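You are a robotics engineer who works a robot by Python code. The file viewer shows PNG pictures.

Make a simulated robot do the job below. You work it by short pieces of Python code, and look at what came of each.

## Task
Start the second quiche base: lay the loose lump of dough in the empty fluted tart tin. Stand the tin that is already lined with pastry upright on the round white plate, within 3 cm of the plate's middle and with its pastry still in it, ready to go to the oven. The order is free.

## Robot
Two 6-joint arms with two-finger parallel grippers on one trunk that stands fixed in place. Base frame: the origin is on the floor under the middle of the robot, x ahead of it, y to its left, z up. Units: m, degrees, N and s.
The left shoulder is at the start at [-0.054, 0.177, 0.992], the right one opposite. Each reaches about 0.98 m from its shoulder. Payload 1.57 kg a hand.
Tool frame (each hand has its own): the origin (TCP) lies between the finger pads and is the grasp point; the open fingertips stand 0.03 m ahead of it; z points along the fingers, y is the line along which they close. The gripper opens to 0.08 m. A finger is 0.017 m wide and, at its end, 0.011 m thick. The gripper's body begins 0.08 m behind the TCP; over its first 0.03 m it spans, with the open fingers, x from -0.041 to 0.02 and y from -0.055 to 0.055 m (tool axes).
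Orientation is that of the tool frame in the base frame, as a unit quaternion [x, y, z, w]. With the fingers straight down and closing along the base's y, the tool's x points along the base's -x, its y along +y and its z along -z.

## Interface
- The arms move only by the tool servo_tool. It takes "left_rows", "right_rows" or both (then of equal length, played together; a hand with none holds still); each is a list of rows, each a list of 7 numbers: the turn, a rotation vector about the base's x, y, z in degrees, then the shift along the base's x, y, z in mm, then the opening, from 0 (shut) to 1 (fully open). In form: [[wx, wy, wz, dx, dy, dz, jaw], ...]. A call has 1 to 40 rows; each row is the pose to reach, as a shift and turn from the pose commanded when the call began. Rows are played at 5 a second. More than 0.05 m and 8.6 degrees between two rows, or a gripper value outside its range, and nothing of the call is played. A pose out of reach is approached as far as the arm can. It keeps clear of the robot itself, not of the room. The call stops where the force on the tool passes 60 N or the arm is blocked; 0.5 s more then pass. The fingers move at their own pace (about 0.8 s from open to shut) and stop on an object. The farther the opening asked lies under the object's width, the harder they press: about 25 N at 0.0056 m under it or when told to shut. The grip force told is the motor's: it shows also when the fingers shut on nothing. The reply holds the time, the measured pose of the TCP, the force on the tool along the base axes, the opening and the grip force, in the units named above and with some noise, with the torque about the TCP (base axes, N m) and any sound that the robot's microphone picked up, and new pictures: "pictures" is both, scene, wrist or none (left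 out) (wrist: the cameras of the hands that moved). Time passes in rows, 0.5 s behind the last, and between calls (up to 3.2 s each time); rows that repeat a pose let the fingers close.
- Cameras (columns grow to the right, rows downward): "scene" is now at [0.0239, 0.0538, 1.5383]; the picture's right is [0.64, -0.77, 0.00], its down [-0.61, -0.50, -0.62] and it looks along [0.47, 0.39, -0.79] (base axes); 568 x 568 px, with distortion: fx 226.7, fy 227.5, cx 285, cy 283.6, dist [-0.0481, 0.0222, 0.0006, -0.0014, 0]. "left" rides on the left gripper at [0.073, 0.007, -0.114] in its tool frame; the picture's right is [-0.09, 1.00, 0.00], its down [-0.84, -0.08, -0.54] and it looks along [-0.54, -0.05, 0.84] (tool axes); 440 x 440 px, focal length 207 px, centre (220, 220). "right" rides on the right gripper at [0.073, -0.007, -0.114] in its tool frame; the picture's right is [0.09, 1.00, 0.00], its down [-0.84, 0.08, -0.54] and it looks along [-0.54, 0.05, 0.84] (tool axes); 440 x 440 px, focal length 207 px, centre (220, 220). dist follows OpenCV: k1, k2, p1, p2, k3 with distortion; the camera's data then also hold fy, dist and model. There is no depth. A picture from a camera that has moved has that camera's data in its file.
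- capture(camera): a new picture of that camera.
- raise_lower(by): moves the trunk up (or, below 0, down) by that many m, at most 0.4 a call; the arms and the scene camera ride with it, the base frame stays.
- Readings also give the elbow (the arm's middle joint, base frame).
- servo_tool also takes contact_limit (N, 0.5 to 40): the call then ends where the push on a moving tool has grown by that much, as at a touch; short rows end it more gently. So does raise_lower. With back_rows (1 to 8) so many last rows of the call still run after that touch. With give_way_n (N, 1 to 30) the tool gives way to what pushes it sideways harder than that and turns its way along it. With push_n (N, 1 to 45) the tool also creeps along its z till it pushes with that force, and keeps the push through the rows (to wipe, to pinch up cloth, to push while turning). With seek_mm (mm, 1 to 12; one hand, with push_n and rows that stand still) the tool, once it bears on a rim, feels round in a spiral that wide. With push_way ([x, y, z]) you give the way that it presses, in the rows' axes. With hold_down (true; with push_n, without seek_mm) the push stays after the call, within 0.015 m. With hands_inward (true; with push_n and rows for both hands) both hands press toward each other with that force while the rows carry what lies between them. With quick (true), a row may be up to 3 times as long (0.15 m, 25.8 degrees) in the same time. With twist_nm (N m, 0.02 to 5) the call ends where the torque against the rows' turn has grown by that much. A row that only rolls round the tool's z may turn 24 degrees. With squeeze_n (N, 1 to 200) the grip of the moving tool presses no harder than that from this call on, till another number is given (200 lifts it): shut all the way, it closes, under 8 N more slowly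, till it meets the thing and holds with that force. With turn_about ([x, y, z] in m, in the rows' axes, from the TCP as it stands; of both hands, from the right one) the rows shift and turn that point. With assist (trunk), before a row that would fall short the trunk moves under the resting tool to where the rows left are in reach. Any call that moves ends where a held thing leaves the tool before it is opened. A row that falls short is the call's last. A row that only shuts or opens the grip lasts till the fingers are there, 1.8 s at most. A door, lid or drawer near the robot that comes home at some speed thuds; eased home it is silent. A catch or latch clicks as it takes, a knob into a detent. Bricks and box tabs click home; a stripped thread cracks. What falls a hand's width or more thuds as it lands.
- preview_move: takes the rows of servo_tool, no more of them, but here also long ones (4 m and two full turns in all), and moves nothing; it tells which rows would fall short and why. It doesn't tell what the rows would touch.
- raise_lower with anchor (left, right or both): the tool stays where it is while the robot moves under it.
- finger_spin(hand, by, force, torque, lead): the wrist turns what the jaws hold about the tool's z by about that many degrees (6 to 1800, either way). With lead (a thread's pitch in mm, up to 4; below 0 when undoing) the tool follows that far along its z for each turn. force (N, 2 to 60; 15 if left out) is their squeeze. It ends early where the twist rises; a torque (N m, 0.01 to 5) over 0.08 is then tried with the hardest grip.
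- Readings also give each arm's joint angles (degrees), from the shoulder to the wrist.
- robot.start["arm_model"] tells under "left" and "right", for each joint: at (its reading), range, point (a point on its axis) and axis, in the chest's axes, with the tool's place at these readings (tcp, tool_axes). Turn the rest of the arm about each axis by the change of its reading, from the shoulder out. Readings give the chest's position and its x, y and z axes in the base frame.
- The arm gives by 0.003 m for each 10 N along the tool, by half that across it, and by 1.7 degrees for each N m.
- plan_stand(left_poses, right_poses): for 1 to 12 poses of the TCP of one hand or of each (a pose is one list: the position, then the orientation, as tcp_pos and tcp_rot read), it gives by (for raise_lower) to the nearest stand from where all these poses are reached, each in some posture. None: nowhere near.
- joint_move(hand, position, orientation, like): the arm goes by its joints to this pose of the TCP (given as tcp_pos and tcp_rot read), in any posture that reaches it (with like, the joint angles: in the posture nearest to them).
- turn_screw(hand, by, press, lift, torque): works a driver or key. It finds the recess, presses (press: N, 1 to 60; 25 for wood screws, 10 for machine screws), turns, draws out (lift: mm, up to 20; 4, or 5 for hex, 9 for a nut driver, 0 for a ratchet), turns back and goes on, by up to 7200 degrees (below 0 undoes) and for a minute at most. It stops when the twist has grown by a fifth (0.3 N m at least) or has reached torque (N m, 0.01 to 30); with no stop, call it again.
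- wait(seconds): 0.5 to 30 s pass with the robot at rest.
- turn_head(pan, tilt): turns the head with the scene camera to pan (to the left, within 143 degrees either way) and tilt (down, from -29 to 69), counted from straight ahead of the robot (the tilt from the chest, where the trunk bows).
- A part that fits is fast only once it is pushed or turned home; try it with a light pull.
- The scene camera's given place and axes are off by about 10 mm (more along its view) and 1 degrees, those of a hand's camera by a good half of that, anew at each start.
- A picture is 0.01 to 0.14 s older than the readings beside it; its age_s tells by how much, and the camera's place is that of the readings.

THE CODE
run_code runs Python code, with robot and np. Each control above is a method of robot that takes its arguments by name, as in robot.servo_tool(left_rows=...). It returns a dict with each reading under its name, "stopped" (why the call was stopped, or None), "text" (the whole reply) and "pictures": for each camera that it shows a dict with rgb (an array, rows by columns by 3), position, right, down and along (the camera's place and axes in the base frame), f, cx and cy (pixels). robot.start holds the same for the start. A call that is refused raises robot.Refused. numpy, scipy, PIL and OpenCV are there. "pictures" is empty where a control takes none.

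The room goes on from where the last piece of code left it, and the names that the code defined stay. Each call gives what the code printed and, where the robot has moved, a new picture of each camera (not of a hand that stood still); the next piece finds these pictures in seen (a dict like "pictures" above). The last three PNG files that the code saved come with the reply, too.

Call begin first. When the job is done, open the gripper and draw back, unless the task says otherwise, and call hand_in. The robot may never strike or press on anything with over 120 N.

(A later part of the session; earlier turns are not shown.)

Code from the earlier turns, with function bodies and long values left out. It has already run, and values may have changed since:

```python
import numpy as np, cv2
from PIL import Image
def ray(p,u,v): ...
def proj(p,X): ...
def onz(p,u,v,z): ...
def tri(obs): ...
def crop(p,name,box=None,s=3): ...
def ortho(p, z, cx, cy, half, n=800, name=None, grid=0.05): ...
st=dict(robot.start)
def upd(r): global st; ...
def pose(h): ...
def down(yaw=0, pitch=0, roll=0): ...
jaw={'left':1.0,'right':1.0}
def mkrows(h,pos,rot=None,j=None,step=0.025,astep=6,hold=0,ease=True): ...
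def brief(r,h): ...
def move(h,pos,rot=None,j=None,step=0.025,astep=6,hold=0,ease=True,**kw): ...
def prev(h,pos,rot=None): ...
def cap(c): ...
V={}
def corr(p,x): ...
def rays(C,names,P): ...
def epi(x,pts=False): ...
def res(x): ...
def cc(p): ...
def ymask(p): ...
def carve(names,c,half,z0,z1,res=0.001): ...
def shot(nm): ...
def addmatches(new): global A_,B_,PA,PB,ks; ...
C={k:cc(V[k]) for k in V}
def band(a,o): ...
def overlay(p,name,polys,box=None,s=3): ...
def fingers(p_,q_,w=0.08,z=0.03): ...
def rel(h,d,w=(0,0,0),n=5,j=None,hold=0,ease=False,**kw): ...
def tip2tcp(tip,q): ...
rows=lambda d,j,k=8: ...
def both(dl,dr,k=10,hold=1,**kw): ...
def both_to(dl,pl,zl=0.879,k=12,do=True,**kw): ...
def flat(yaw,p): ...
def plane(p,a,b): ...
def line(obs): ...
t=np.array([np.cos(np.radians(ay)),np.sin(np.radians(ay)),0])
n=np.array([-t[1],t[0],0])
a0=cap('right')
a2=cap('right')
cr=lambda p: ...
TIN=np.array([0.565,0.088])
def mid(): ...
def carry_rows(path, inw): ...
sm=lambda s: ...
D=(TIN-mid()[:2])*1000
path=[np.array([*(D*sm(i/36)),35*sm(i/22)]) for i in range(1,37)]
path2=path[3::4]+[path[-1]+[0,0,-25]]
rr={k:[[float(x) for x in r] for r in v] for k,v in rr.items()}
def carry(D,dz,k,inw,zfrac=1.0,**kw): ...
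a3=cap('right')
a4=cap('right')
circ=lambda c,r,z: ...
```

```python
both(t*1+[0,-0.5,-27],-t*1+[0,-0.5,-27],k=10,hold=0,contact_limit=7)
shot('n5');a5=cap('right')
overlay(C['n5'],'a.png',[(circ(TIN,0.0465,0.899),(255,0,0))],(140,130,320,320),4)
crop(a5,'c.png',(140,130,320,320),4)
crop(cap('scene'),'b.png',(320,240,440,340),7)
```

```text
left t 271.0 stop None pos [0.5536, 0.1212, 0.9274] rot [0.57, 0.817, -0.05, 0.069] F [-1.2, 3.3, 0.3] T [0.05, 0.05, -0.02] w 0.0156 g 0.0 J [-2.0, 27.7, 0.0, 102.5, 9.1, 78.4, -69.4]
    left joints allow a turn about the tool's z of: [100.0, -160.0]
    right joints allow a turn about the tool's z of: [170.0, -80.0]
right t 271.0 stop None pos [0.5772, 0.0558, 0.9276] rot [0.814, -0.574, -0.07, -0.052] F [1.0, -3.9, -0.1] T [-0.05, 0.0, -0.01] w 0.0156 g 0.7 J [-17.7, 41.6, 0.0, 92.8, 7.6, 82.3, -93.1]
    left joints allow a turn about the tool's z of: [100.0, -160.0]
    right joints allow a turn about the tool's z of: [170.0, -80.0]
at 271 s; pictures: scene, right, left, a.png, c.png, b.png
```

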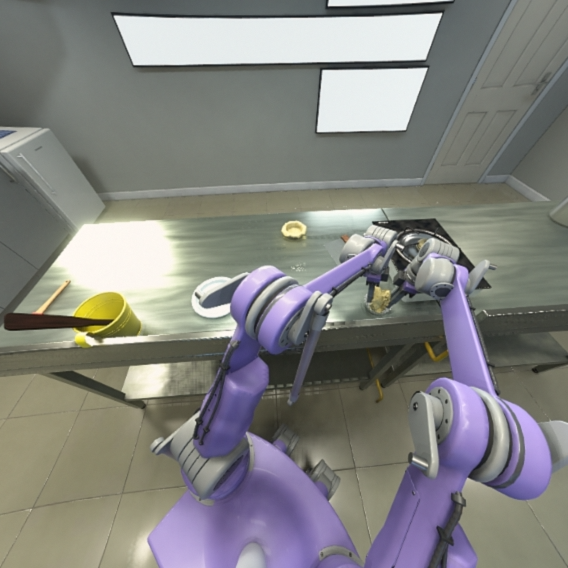

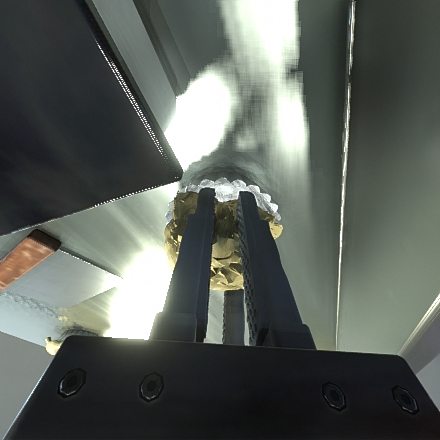

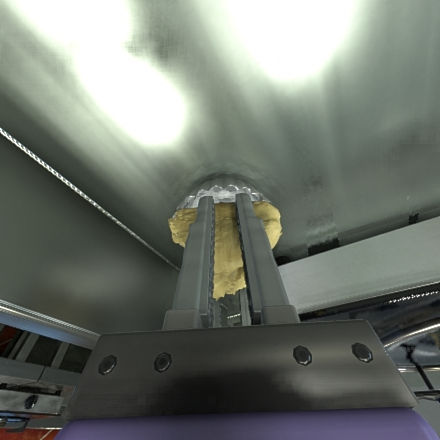

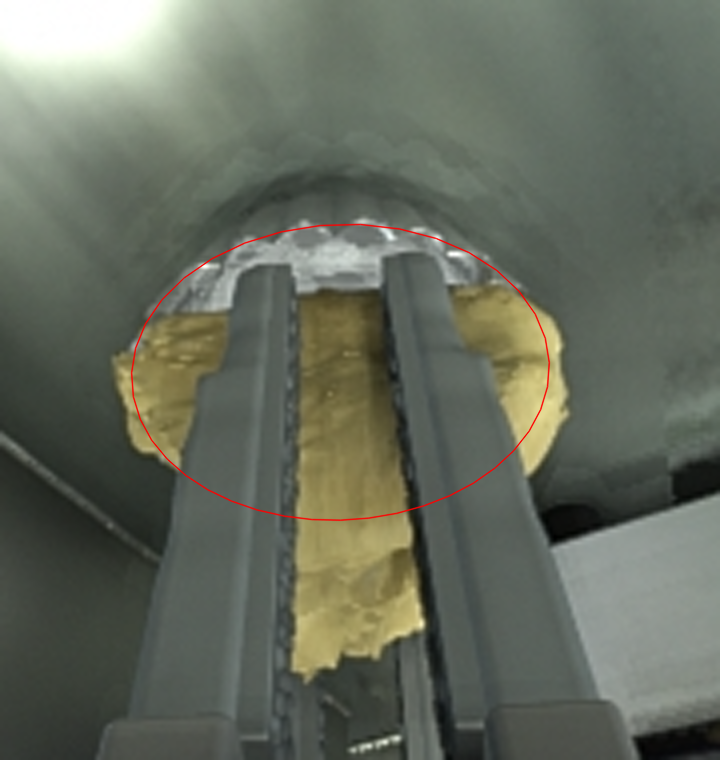

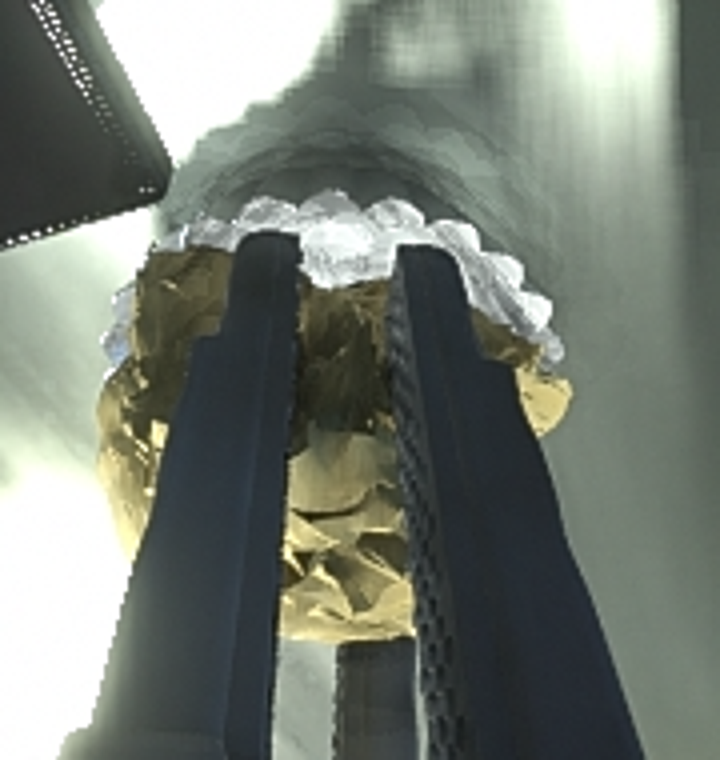

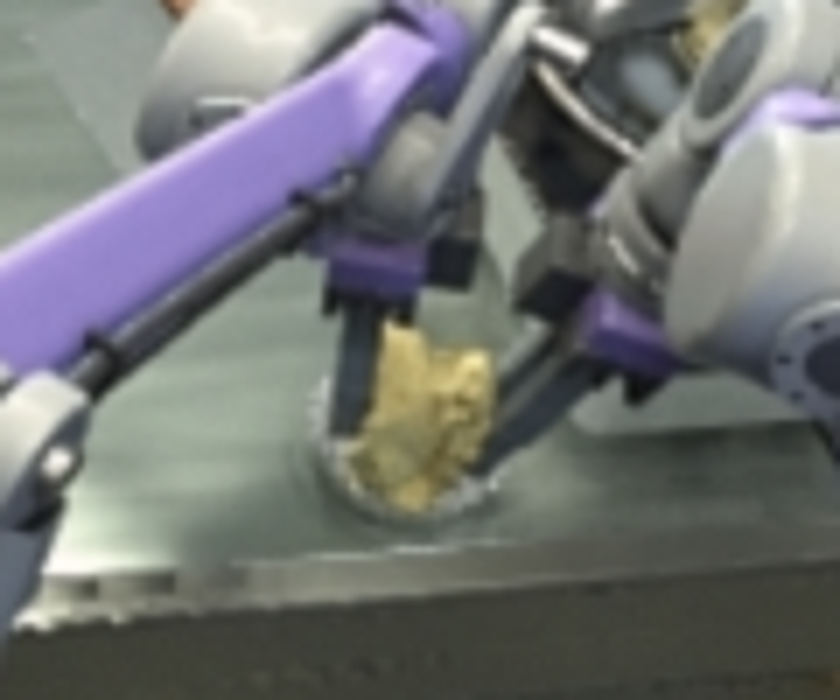

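```python
both([0,0,-6],[0,0,-6],k=4,hold=0,contact_limit=7)
path=[(1.5,0),(3,1),(4.5,4),(6,8),(9,12),(12,16),(14,22)]
r=upd(robot.servo_tool(left_rows=[[0,0,0,*[float(v) for v in -t*o+[0,0,z]],0.2] for o,z in path],right_rows=[[0,0,0,*[float(v) for v in t*o+[0,0,z]],0.2] for o,z in path]));brief(r,'left');brief(r,'right')
shot('n6');a6=cap('right')
overlay(C['n6'],'a.png',[(circ(TIN,0.0465,0.899),(255,0,0))],(140,130,320,320),4)
crop(cap('scene'),'b.png',(320,240,440,340),7)
```

```text
left t 272.3 stop None pos [0.5535, 0.1197, 0.9225] rot [0.571, 0.817, -0.049, 0.07] F [-0.8, 1.4, 4.4] T [0.04, -0.04, -0.05] w 0.0156 g 0.3 J [-2.0, 27.9, 0.0, 103.4, 9.1, 78.3, -69.5]
    left joints allow a turn about the tool's z of: [100.0, -160.0]
    right joints allow a turn about the tool's z of: [170.0, -80.0]
right t 272.3 stop None pos [0.575, 0.0558, 0.9216] rot [0.814, -0.575, -0.069, -0.053] F [2.5, -2.2, 1.3] T [-0.02, -0.03, -0.01] w 0.0154 g 0.0 J [-17.7, 41.7, 0.0, 93.7, 7.7, 82.3, -93.1]
    left joints allow a turn about the tool's z of: [100.0, -160.0]
    right joints allow a turn about the tool's z of: [170.0, -80.0]
left t 274.1 stop None pos [0.552, 0.1246, 0.9432] rot [0.571, 0.814, -0.061, 0.084] F [8.9, -24.3, -2.2] T [-0.71, -0.27, 0.03] w 0.0165 g 1.0 J [-1.0, 25.9, 0.0, 101.1, 11.2, 77.9, -71.0]
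    left joints allow a turn about the tool's z of: [100.0, -240.0]
    right joints allow a turn about the tool's z of: [260.0, -70.0]
right t 274.1 stop None pos [0.5778, 0.0528, 0.9425] rot [0.815, -0.57, -0.085, -0.062] F [-9.4, 24.3, 0.7] T [0.75, 0.27, -0.01] w 0.0161 g 1.3 J [-16.9, 41.3, 0.0, 90.4, 9.8, 82.7, -94.6]
    left joints allow a turn about the tool's z of: [100.0, -240.0]
    right joints allow a turn about the tool's z of: [260.0, -70.0]
at 274 s; pictures: scene, right, left, a.png, b.png
```

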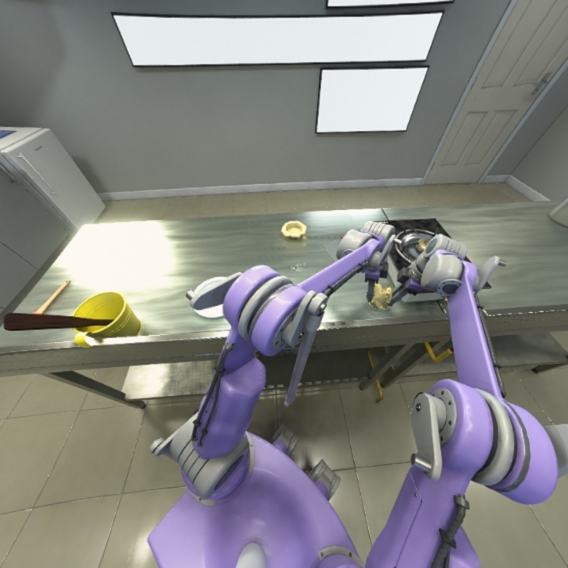

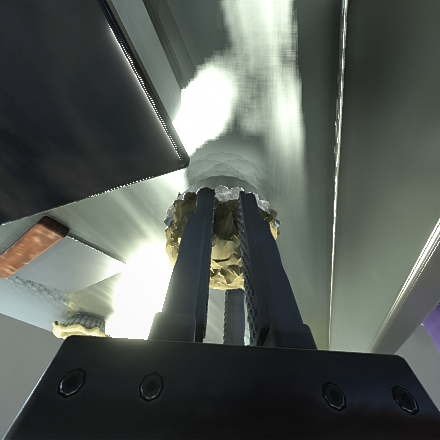

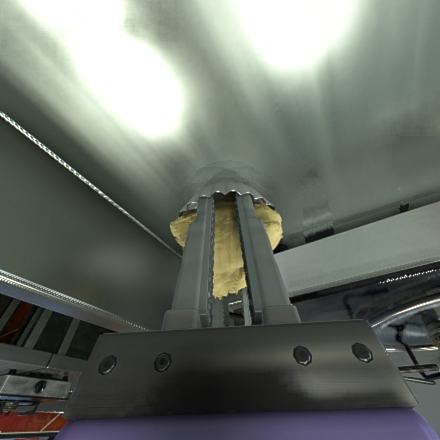

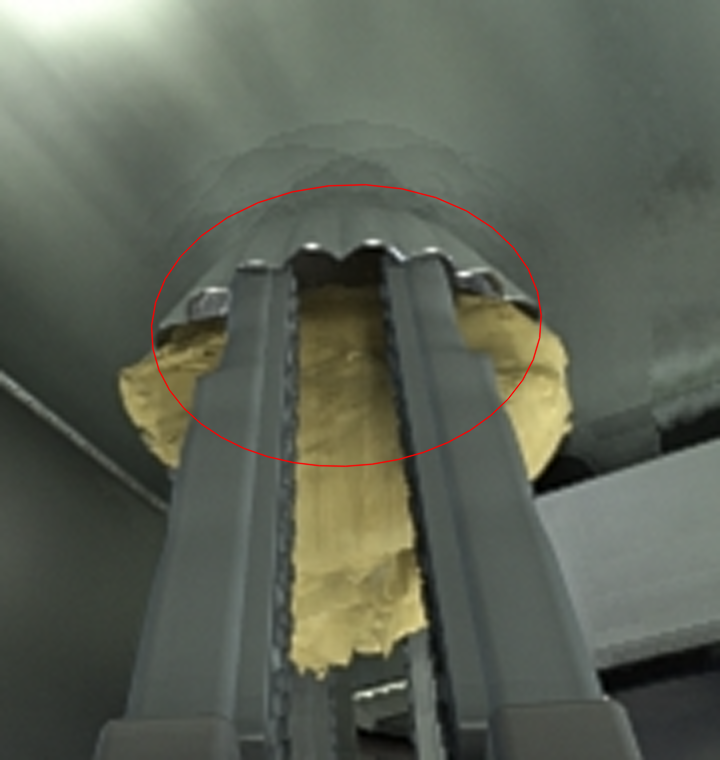

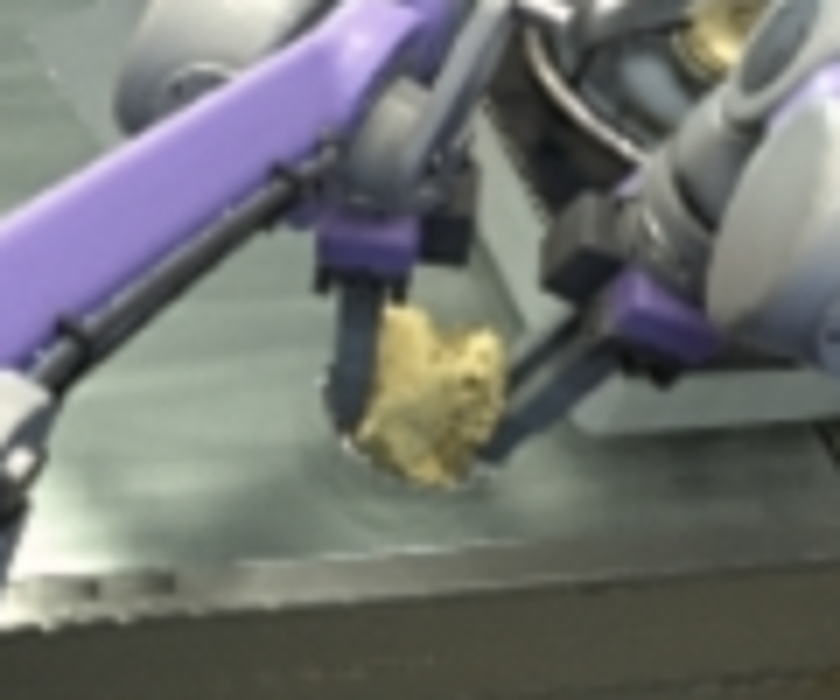

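```python
both(t*4+[0,0,-18],-t*4+[0,0,-18],k=10,hold=1)
shot('n7');overlay(C['n7'],'a.png',[(circ(TIN,0.0465,0.899),(255,0,0))],(140,130,320,320),4)
```

```text
left t 276.4 stop None pos [0.5517, 0.123, 0.9256] rot [0.57, 0.815, -0.059, 0.079] F [4.9, -16.4, -1.0] T [-0.55, -0.13, 0.03] w 0.0159 g 0.1 J [-1.2, 27.2, 0.0, 103.4, 10.6, 78.1, -70.6]
    left joints allow a turn about the tool's z of: [100.0, -240.0]
    right joints allow a turn about the tool's z of: [260.0, -70.0]
right t 276.4 stop None pos [0.5767, 0.0538, 0.9259] rot [0.814, -0.572, -0.079, -0.06] F [-6.3, 15.8, -0.9] T [0.5, 0.15, -0.02] w 0.0153 g 0.1 J [-17.0, 41.8, 0.0, 93.2, 9.1, 82.5, -94.2]
    left joints allow a turn about the tool's z of: [100.0, -240.0]
    right joints allow a turn about the tool's z of: [260.0, -70.0]
at 276 s; pictures: scene, right, left, a.png
```

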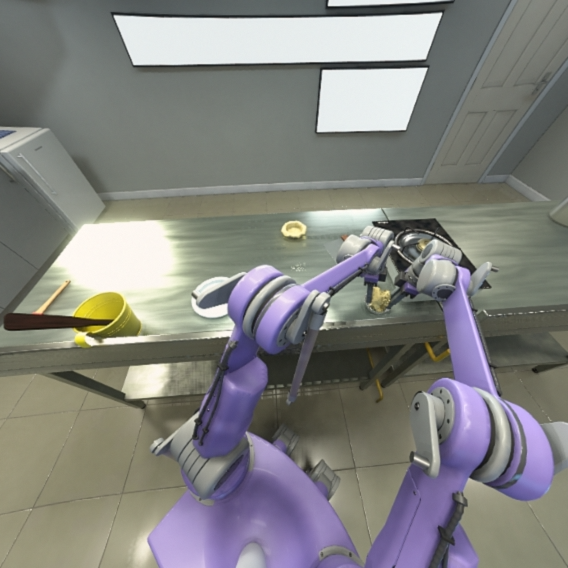

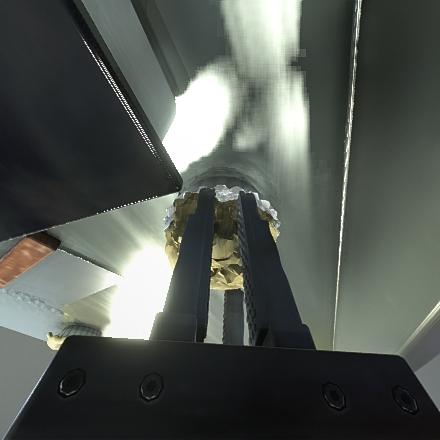

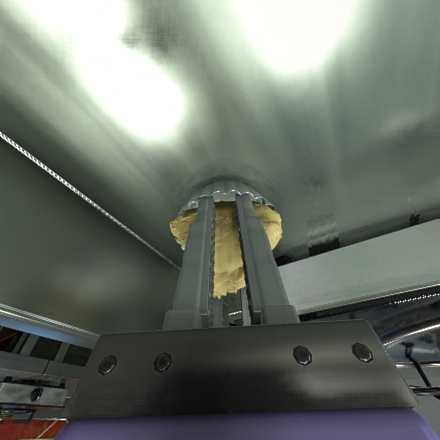

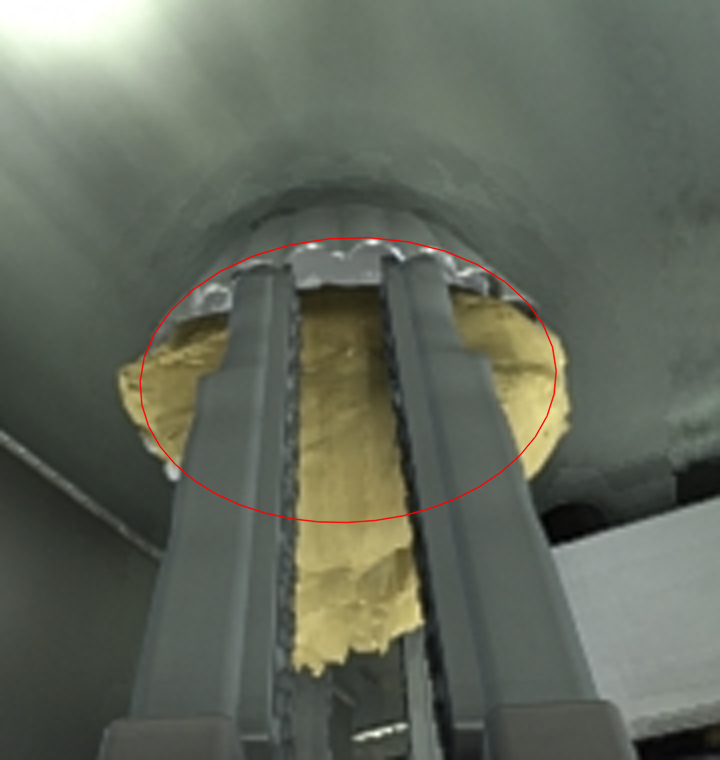

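```python
both(t*3+[0,0,-3],-t*3+[0,0,-3],k=4,hold=1)
both(t*5,-t*5,k=5,hold=3)
shot('n8');overlay(C['n8'],'a.png',[(circ(TIN,0.0465,0.899),(255,0,0))],(140,130,320,320),4)
```

```text
left t 277.5 stop None pos [0.5509, 0.1234, 0.9232] rot [0.57, 0.816, -0.055, 0.078] F [5.9, -11.3, 3.3] T [-0.34, -0.24, 0.05] w 0.0156 g 0.1 J [-1.4, 27.3, 0.0, 103.9, 10.3, 78.0, -70.3]
    left joints allow a turn about the tool's z of: [100.0, -240.0]
    right joints allow a turn about the tool's z of: [260.0, -70.0]
right t 277.5 stop None pos [0.5771, 0.0534, 0.9242] rot [0.815, -0.571, -0.077, -0.058] F [-5.0, 10.5, 0.5] T [0.35, 0.05, -0.02] w 0.0152 g 0.0 J [-17.2, 41.9, 0.0, 93.6, 8.7, 82.4, -94.0]
    left joints allow a turn about the tool's z of: [100.0, -240.0]
    right joints allow a turn about the tool's z of: [260.0, -70.0]
left t 279.2 stop None pos [0.5528, 0.1215, 0.9238] rot [0.57, 0.817, -0.052, 0.07] F [-0.1, -1.3, 1.0] T [-0.03, -0.03, -0.01] w 0.0152 g 0.0 J [-1.8, 27.7, 0.0, 103.4, 9.3, 78.4, -69.6]
    left joints allow a turn about the tool's z of: [100.0, -170.0]
    right joints allow a turn about the tool's z of: [260.0, -70.0]
right t 279.2 stop None pos [0.5766, 0.0538, 0.9241] rot [0.814, -0.574, -0.07, -0.055] F [-0.3, 2.6, 2.8] T [0.07, -0.04, -0.01] w 0.0145 g 0.1 J [-17.5, 41.7, 0.0, 93.6, 7.9, 82.3, -93.4]
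    left joints allow a turn about the tool's z of: [100.0, -170.0]
    right joints allow a turn about the tool's z of: [260.0, -70.0]
at 279 s; pictures: scene, a.png
```

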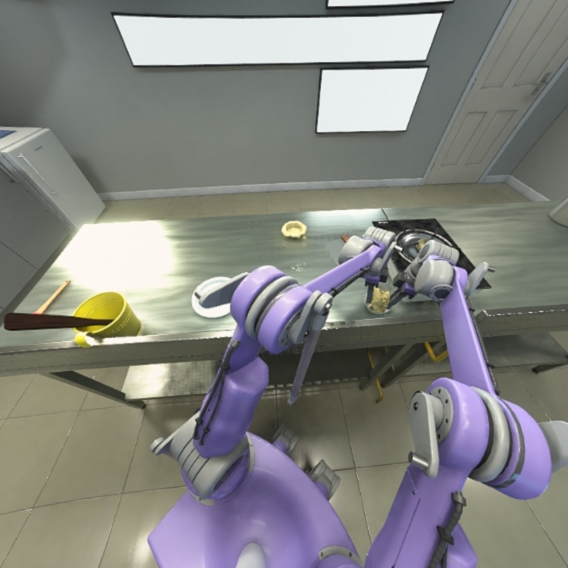

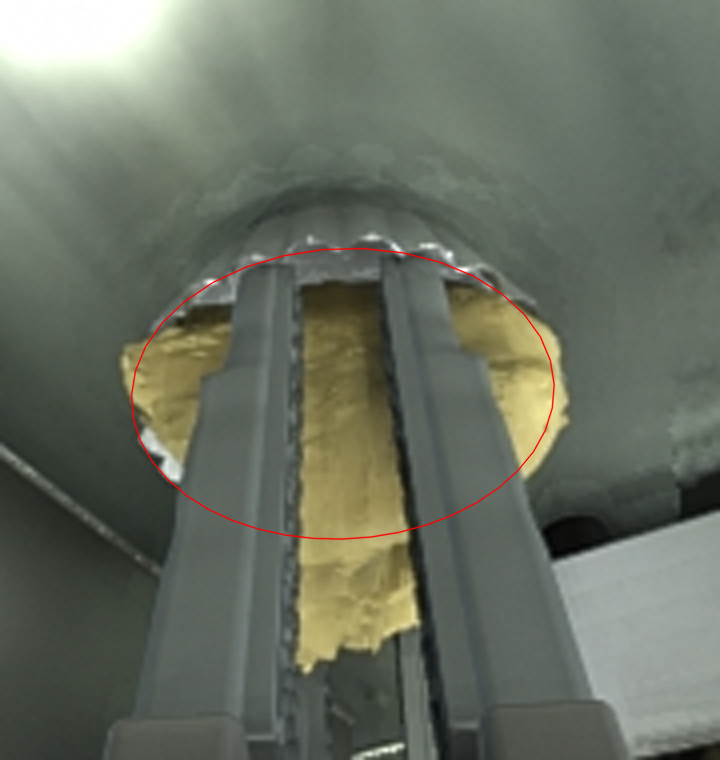

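```python
def spread(path):
    r=upd(robot.servo_tool(left_rows=[[0,0,0,*[float(v) for v in -t*o+[0,0,z]],0.2] for o,z in path],right_rows=[[0,0,0,*[float(v) for v in t*o+[0,0,z]],0.2] for o,z in path]));brief(r,'left');brief(r,'right')
spread([(-1,0.5),(-1.3,2),(-1.2,4),(-0.8,6),(-0.4,8),(0.2,11),(0.2,11)])
shot('n9');overlay(C['n9'],'a.png',[(circ(TIN,0.0465,0.899),(255,0,0))],(140,130,320,320),4)
```

```text
left t 280.8 stop None pos [0.5517, 0.1205, 0.9343] rot [0.57, 0.817, -0.051, 0.07] F [1.9, -1.5, -1.2] T [-0.03, -0.02, 0.01] w 0.0152 g 0.0 J [-2.0, 27.0, 0.0, 101.9, 9.3, 78.3, -69.4]
    left joints allow a turn about the tool's z of: [100.0, -170.0]
    right joints allow a turn about the tool's z of: [260.0, -80.0]
right t 280.8 stop None pos [0.5761, 0.0555, 0.9333] rot [0.814, -0.574, -0.071, -0.054] F [-1.9, 2.1, -0.6] T [0.09, 0.03, 0.02] w 0.0151 g 0.1 J [-17.5, 41.4, 0.0, 92.0, 7.8, 82.4, -93.4]
    left joints allow a turn about the tool's z of: [100.0, -170.0]
    right joints allow a turn about the tool's z of: [260.0, -80.0]
at 281 s; pictures: scene, right, left, a.png
```

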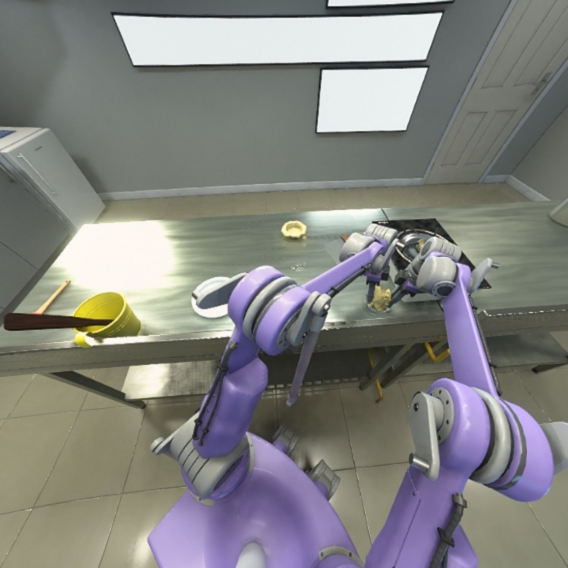

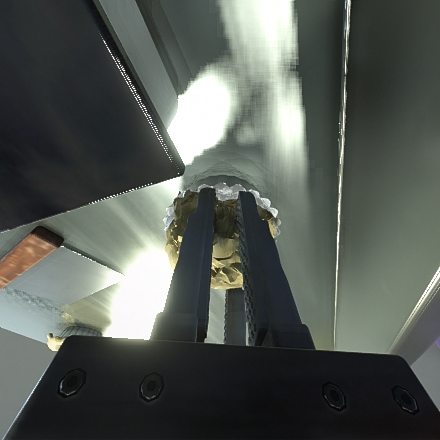

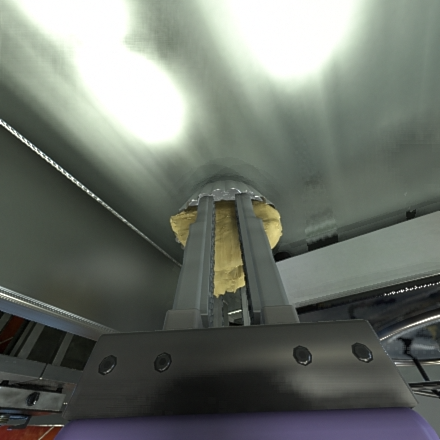

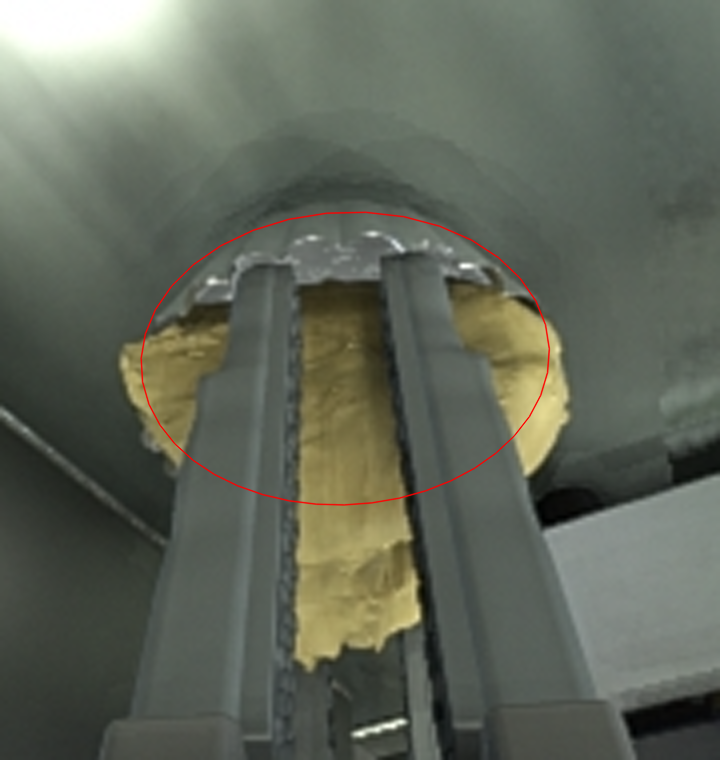

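```python
spread([(-0.5,-2),(-1,-4),(-1.5,-6),(-2,-8),(-2.5,-9),(-2.5,-9),(-2.5,-9)])
shot('o0')
rel('left',[0,0,12],n=6,hold=1)
shot('o1')
Image.fromarray(np.hstack([overlay(C[k],None,[(circ(TIN,0.0465,0.899),(255,0,0))],(150,140,310,320),4) for k in ('o0','o1')])).save('a.png')
crop(cap('right'),'b.png',(140,130,320,320),4)
```

```text
left t 282.4 stop None pos [0.5533, 0.1209, 0.9241] rot [0.57, 0.817, -0.05, 0.07] F [-1.3, 3.7, -0.8] T [0.1, 0.02, -0.01] w 0.0158 g 0.1 J [-2.1, 27.8, 0.0, 103.0, 9.0, 78.4, -69.3]
    left joints allow a turn about the tool's z of: [100.0, -170.0]
    right joints allow a turn about the tool's z of: [170.0, -80.0]
right t 282.4 stop None pos [0.577, 0.056, 0.924] rot [0.814, -0.575, -0.069, -0.052] F [0.6, -3.0, -0.1] T [-0.08, -0.06, 0.0] w 0.0157 g 0.1 J [-17.6, 41.9, 0.0, 93.1, 7.5, 82.3, -93.1]
    left joints allow a turn about the tool's z of: [100.0, -170.0]
    right joints allow a turn about the tool's z of: [170.0, -80.0]
left t 284.1 stop None pos [0.5537, 0.1214, 0.9366] rot [0.57, 0.817, -0.05, 0.07] F [-1.1, 3.5, -2.0] T [0.05, 0.03, 0.0] w 0.0159 g 0.6 J [-2.0, 27.2, 0.0, 101.3, 9.0, 78.4, -69.4]
    left joints allow a turn about the tool's z of: [100.0, -160.0]
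at 284 s; pictures: scene, right, a.png, b.png
```

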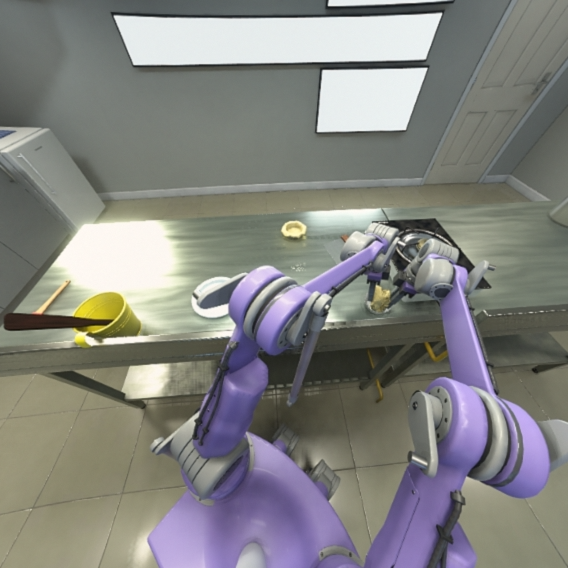

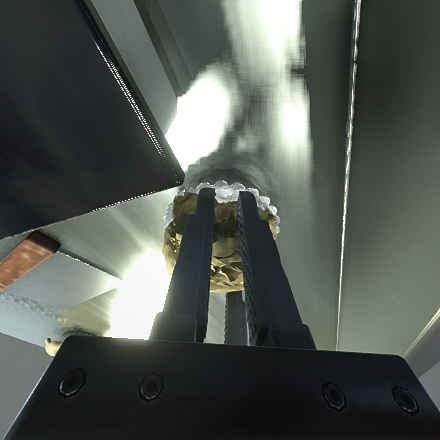

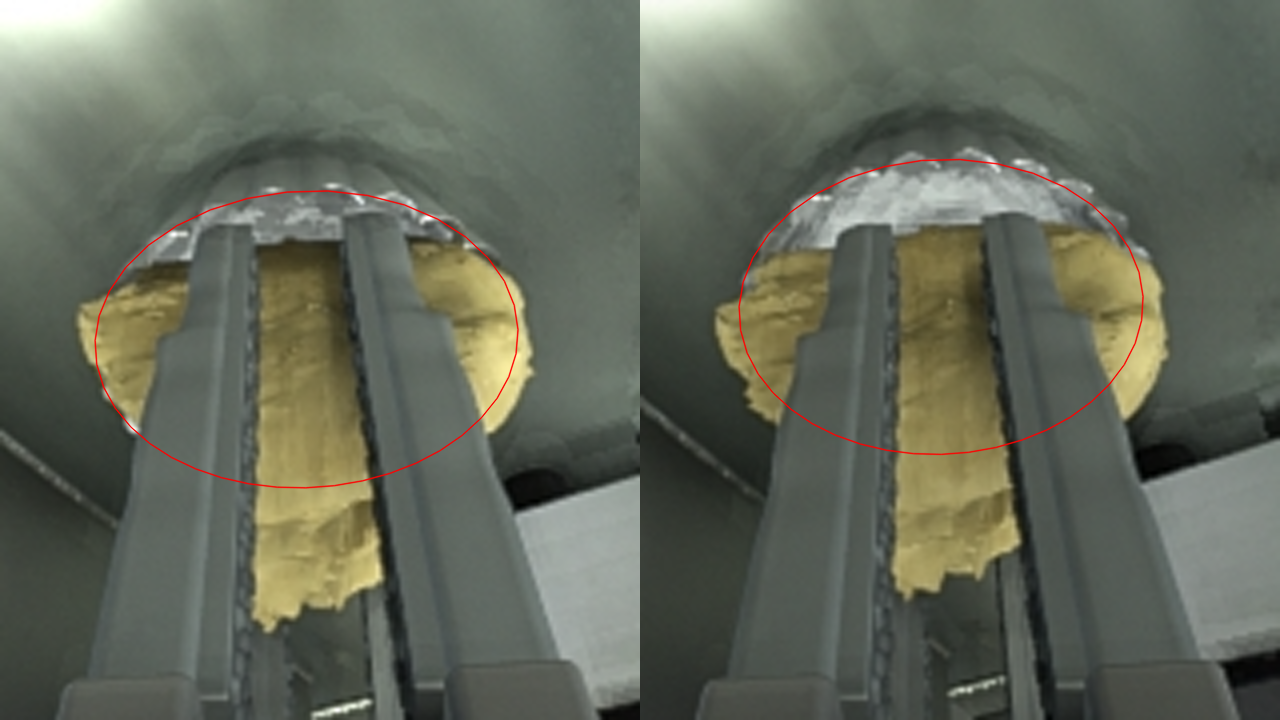

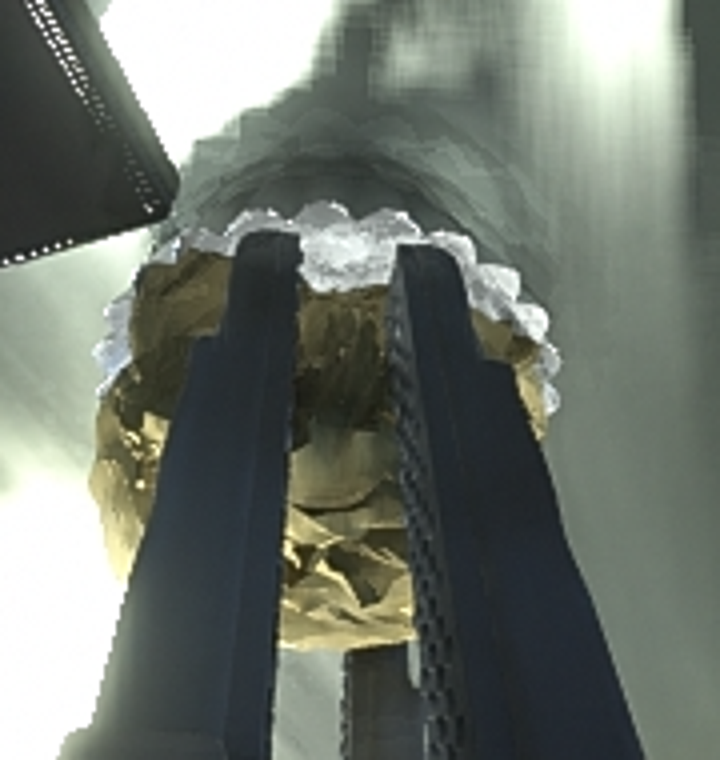

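```python
rel('left',-t*16+[0,0,5],n=8,hold=1)
rel('right',t*1+[0,0,14],n=7,hold=1)
shot('o2');overlay(C['o2'],'a.png',[(circ(TIN,0.0465,0.899),(255,0,0))],(140,130,320,320),4)
crop(cap('right'),'b.png',(140,130,320,320),4)
crop(cap('scene'),'c.png',(320,240,440,340),7)
```

```text
left t 286.0 stop None pos [0.547, 0.1357, 0.9409] rot [0.57, 0.817, -0.052, 0.071] F [0.2, -0.8, -1.0] T [0.02, -0.02, 0.0] w 0.0158 g 0.1 J [-0.6, 25.7, 0.0, 101.3, 9.5, 78.6, -70.9]
    left joints allow a turn about the tool's z of: [100.0, -240.0]
right t 287.9 stop None pos [0.5759, 0.0569, 0.9391] rot [0.814, -0.574, -0.071, -0.052] F [-0.3, 0.4, -0.6] T [0.0, 0.02, 0.03] w 0.0158 g 0.0 J [-17.8, 41.2, 0.0, 91.2, 7.7, 82.3, -93.1]
    right joints allow a turn about the tool's z of: [260.0, -80.0]
at 288 s; pictures: scene, right, left, a.png, b.png, c.png
```

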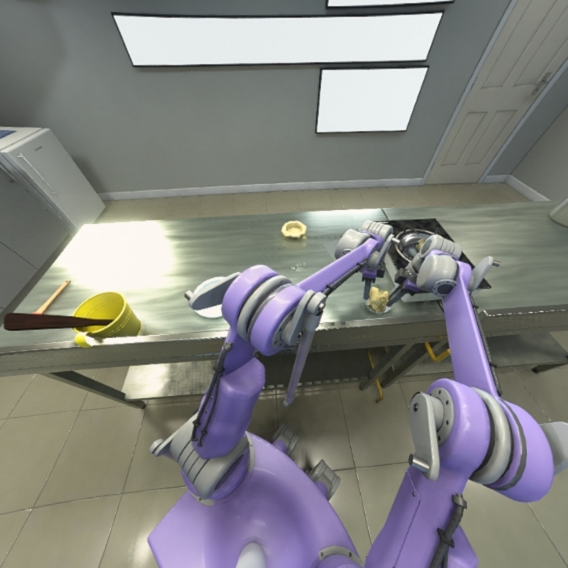

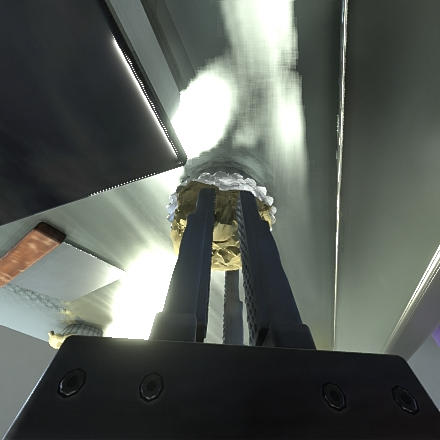

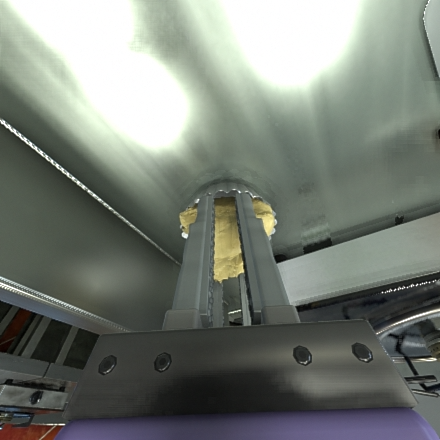

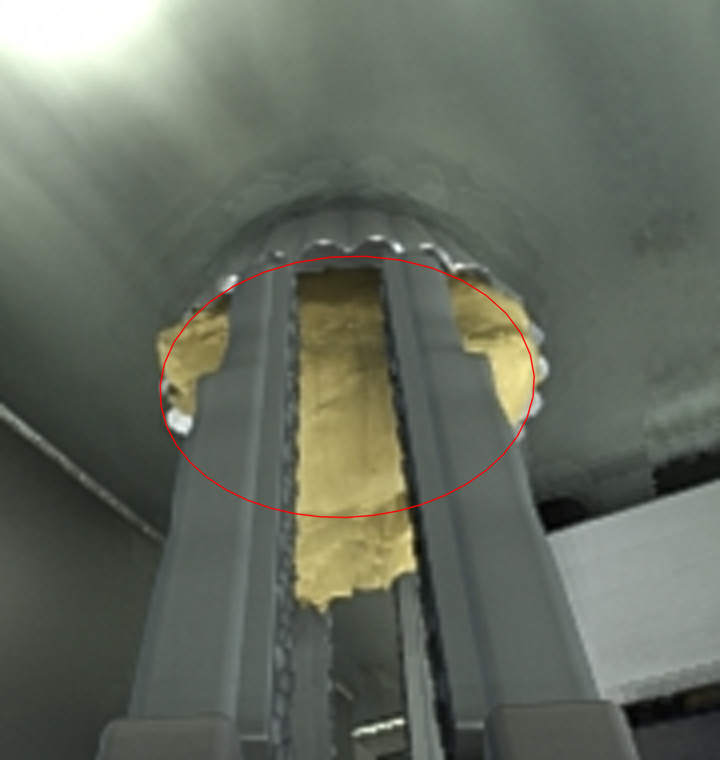

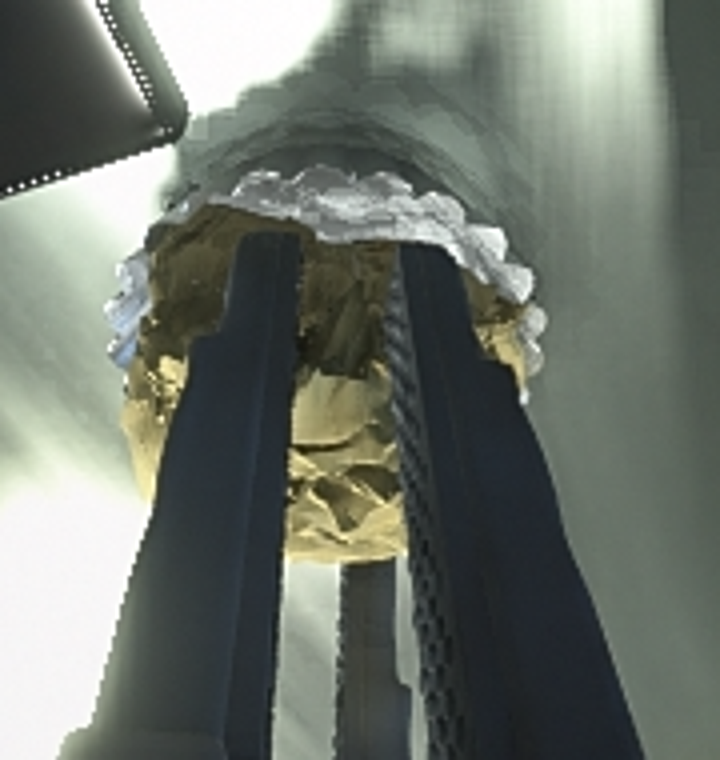

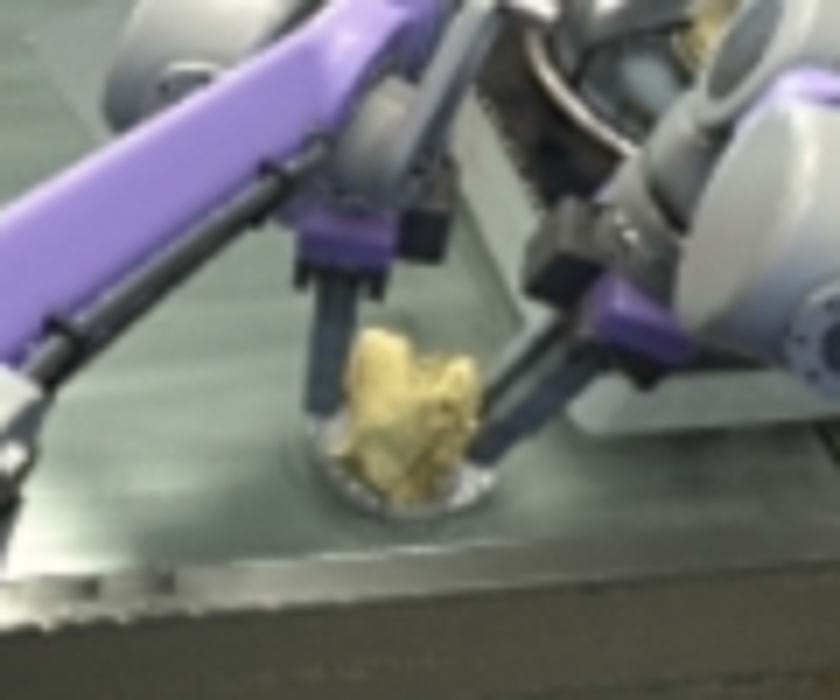

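```python
spread([(3,3),(6,8),(9,16),(12,28),(14,44),(16,62),(18,80),(19,95),(20,105)])
move('right',[0.50,-0.10,1.13],down(70,5),step=0.03)
move('right',[0.33,-0.22,1.17],down(20,0),j=1.0,step=0.03)
move('left',[0.585,0.04,1.04],down(-60),j=1.0,hold=3);shot('q0')
move('left',[0.56,0.10,1.04],down(10),hold=2);shot('q1')
move('left',[0.505,0.17,1.0],down(-52,20))
move('left',[0.495,0.175,0.93],down(-52,35),hold=2,step=0.015);shot('q2')
Image.fromarray(np.hstack([ortho(C[k],0.90,0.565,0.088,0.07,500,grid=0.02) for k in ('q0','q1')])).save('a.png')
im=overlay(C['q2'],None,[(circ(TIN,0.0465,0.899),(255,0,0))],(150,140,310,300),5);Image.fromarray(im[::-1,::-1]).save('b.png')
```

```text
left t 290.5 stop None pos [0.5412, 0.1553, 1.0495] rot [0.57, 0.817, -0.052, 0.071] F [0.2, 0.7, 0.0] T [0.02, 0.02, 0.02] w 0.0158 g 0.1 J [1.6, 21.1, 0.0, 84.1, 9.9, 79.0, -73.0]
    left joints allow a turn about the tool's z of: [100.0, -240.0]
    right joints allow a turn about the tool's z of: [260.0, -70.0]
right t 290.5 stop None pos [0.5842, 0.0385, 1.0443] rot [0.814, -0.574, -0.071, -0.052] F [-0.4, 0.0, -1.0] T [0.0, -0.01, -0.01] w 0.0157 g 0.1 J [-16.4, 42.1, 0.0, 71.0, 7.9, 82.5, -94.5]
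    left joints allow a turn about the tool's z of: [100.0, -240.0]
    right joints allow a turn about the tool's z of: [260.0, -70.0]
right t 292.9 stop None pos [0.4995, -0.1018, 1.1273] rot [-0.575, 0.817, 0.026, 0.034] F [-0.2, 0.4, -1.2] T [-0.02, 0.01, -0.01] w 0.0157 g 0.1 J [-6.5, 15.9, 0.0, 72.0, 3.6, 79.9, -64.4]
    right joints allow a turn about the tool's z of: [230.0, -100.0]
right t 295.8 stop None pos [0.3296, -0.2199, 1.1709] rot [-0.172, 0.985, 0.0, -0.001] F [1.6, 0.2, 1.0] T [-0.03, -0.03, 0.0] w 0.0796 g 0.1 J [7.6, -11.8, 0.0, 69.2, 1.0, 82.0, -27.4]
    right joints allow a turn about the tool's z of: [200.0, -140.0]
left t 298.1 stop None pos [0.585, 0.041, 1.0379] rot [0.502, 0.865, 0.0, -0.001] F [-0.7, 0.0, 0.5] T [0.02, -0.02, 0.0] w 0.0801 g 0.1 J [-12.9, 36.1, 0.0, 76.0, -1.8, 82.1, -47.3]
    left joints allow a turn about the tool's z of: [120.0, -220.0]
left t 302.2 stop None pos [0.5592, 0.098, 1.0397] rot [-0.088, 0.996, -0.001, 0.003] F [0.2, 0.5, -0.2] T [0.0, 0.0, -0.03] w 0.0801 g 0.0 J [-7.9, 27.8, 0.0, 81.4, -1.1, 81.7, 18.0]
    left joints allow a turn about the tool's z of: [190.0, -150.0]
left t 305.9 stop None pos [0.5059, 0.1697, 0.9999] rot [0.431, 0.885, -0.075, 0.156] F [0.3, -0.4, -0.4] T [-0.04, 0.0, -0.03] w 0.0801 g 0.0 J [6.2, 11.5, 0.0, 99.3, 18.6, 71.9, -62.3]
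    left joints allow a turn about the tool's z of: [110.0, -230.0]
left t 307.9 stop None pos [0.4933, 0.1763, 0.9296] rot [0.419, 0.858, -0.13, 0.268] F [-0.9, 0.7, -0.2] T [0.0, -0.01, 0.0] w 0.0801 g 0.0 J [12.2, 13.6, 0.0, 118.3, 35.1, 69.0, -73.1]
    left joints allow a turn about the tool's z of: [100.0, -240.0]
at 308 s; pictures: scene, right, left, a.png, b.png
```

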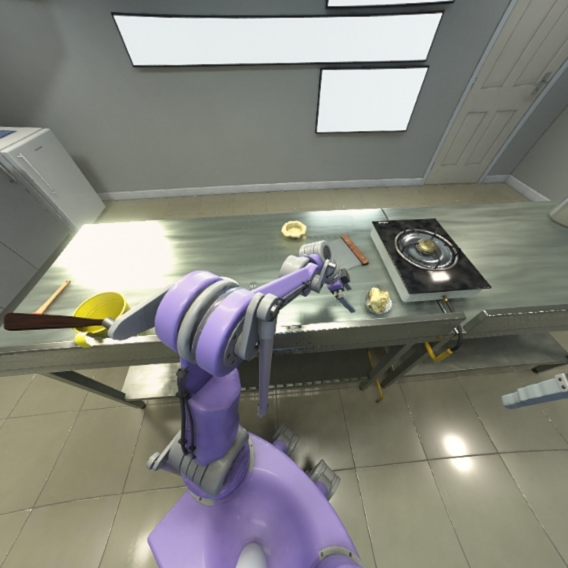

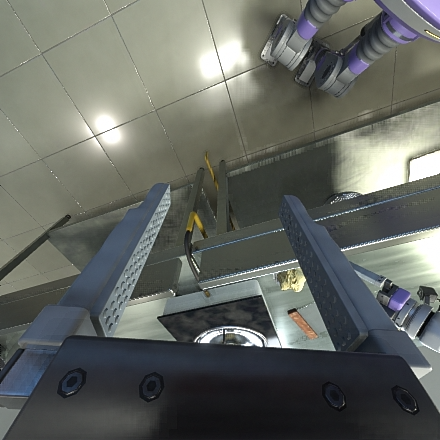

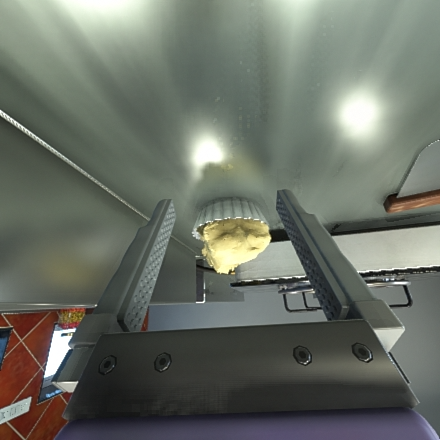

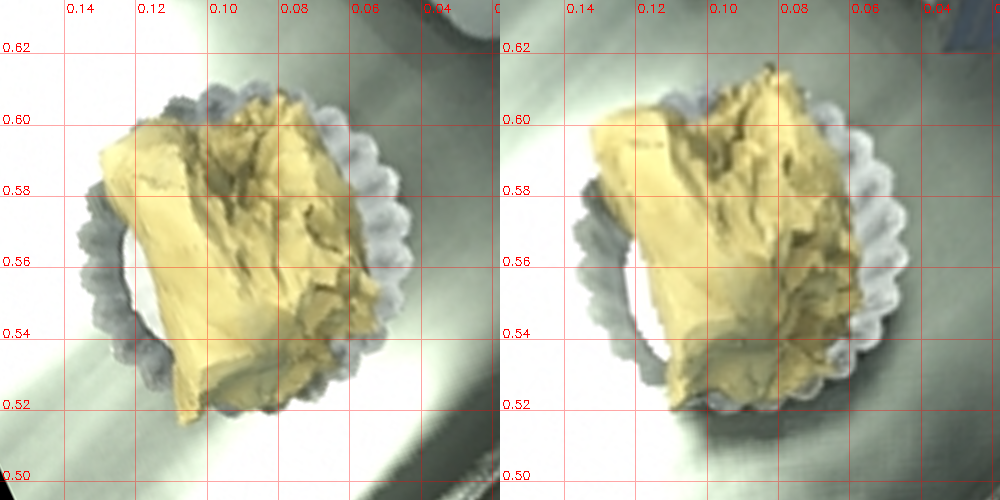

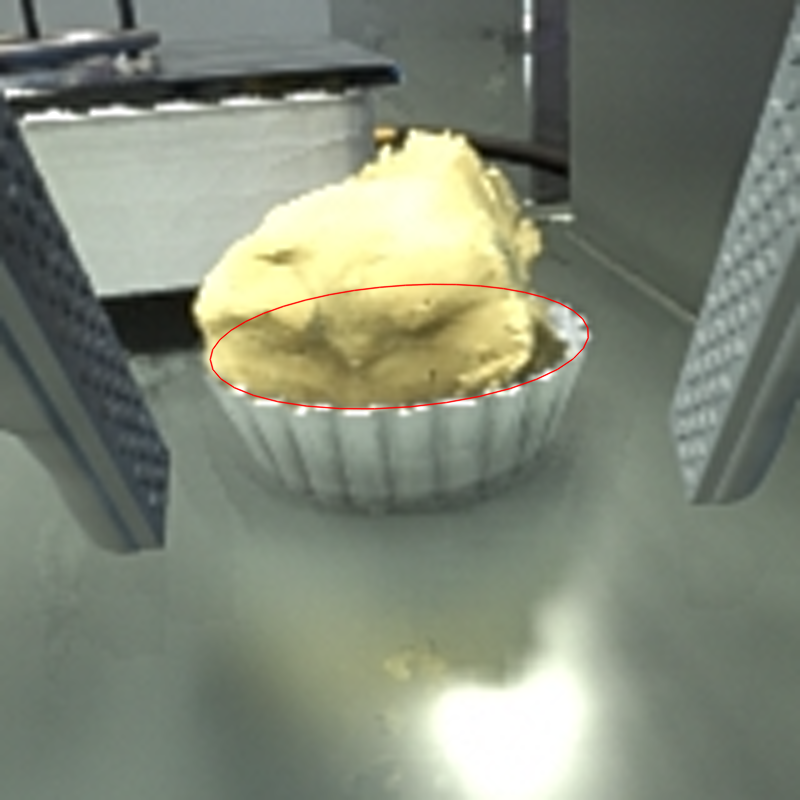

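```python
move('left',[0.50,0.22,1.03],down(-40,5),step=0.02)
move('left',[0.50,0.22,1.03],down(40,0),astep=8,j=0.2)
move('left',[0.50,0.22,1.03],down(110,0),astep=8)
qp=flat(-70,78)
TIN3=np.array([0.565,0.089,0])
tg=TIN3+t*0.005+[0,0,1.0]
prev('left',[0.52,0.2,1.03],qp);prev('left',tg,qp);prev('left',tg-[0,0,0.075],qp)
move('left',[0.52,0.2,1.03],qp)
move('left',tg,qp)
move('left',tg-[0,0,0.028],qp,step=0.01,hold=1,contact_limit=5);shot('q3')
print(st['left_elbow'])
crop(cap('scene'),'a.png',(250,210,440,350),5)
```

```text
left t 310.1 stop None pos [0.4991, 0.218, 1.0315] rot [0.343, 0.938, -0.017, 0.043] F [-0.1, 0.1, -0.1] T [0.03, -0.01, 0.03] w 0.0801 g 0.1 J [6.3, 14.1, 0.0, 90.2, 4.8, 78.4, -47.3]
    left joints allow a turn about the tool's z of: [120.0, -220.0]
left t 313.8 stop None pos [0.5032, 0.2209, 1.029] rot [-0.345, 0.939, 0.001, -0.001] F [0.3, -0.6, 0.1] T [-0.02, -0.01, -0.02] w 0.0158 g 0.0 J [4.8, 17.1, 0.0, 89.1, 0.6, 82.0, 35.4]
    left joints allow a turn about the tool's z of: [200.0, -130.0]
left t 317.1 stop None pos [0.4993, 0.2193, 1.0302] rot [0.819, -0.574, 0.003, 0.001] F [0.4, -0.7, -0.1] T [0.01, 0.0, -0.05] w 0.0158 g 0.1 J [5.0, 16.2, 0.0, 89.3, 1.1, 81.8, 104.9]
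    left joints allow a turn about the tool's z of: [270.0, -60.0]
every row is in reach
every row is in reach
every row is in reach
left t 321.5 stop None pos [0.5191, 0.2009, 1.0288] rot [0.636, -0.448, 0.514, 0.361] F [-0.2, -0.9, -0.5] T [0.01, 0.01, -0.02] w 0.0158 g 0.0 J [25.1, 27.0, 0.0, 118.7, 80.7, 93.7, 81.5]
    left joints allow a turn about the tool's z of: [250.0, -90.0]
left t 323.5 stop None pos [0.5666, 0.0825, 1.0028] rot [0.639, -0.444, 0.516, 0.358] F [0.3, 0.0, 1.1] T [-0.02, -0.01, 0.0] w 0.0158 g 0.1 J [11.5, 30.2, 0.0, 121.3, 80.7, 79.9, 83.8]
    left joints allow a turn about the tool's z of: [250.0, -80.0]
left t 325.3 stop None pos [0.5662, 0.0852, 0.9705] rot [0.635, -0.447, 0.515, 0.361] F [-0.2, 0.5, -0.4] T [-0.01, 0.02, -0.04] w 0.0158 g 0.2 J [11.7, 34.0, 0.0, 125.3, 80.7, 80.6, 83.7]
    left joints allow a turn about the tool's z of: [250.0, -80.0]
[0.1712, 0.2159, 1.2447]
at 325 s; pictures: scene, left, a.png
```

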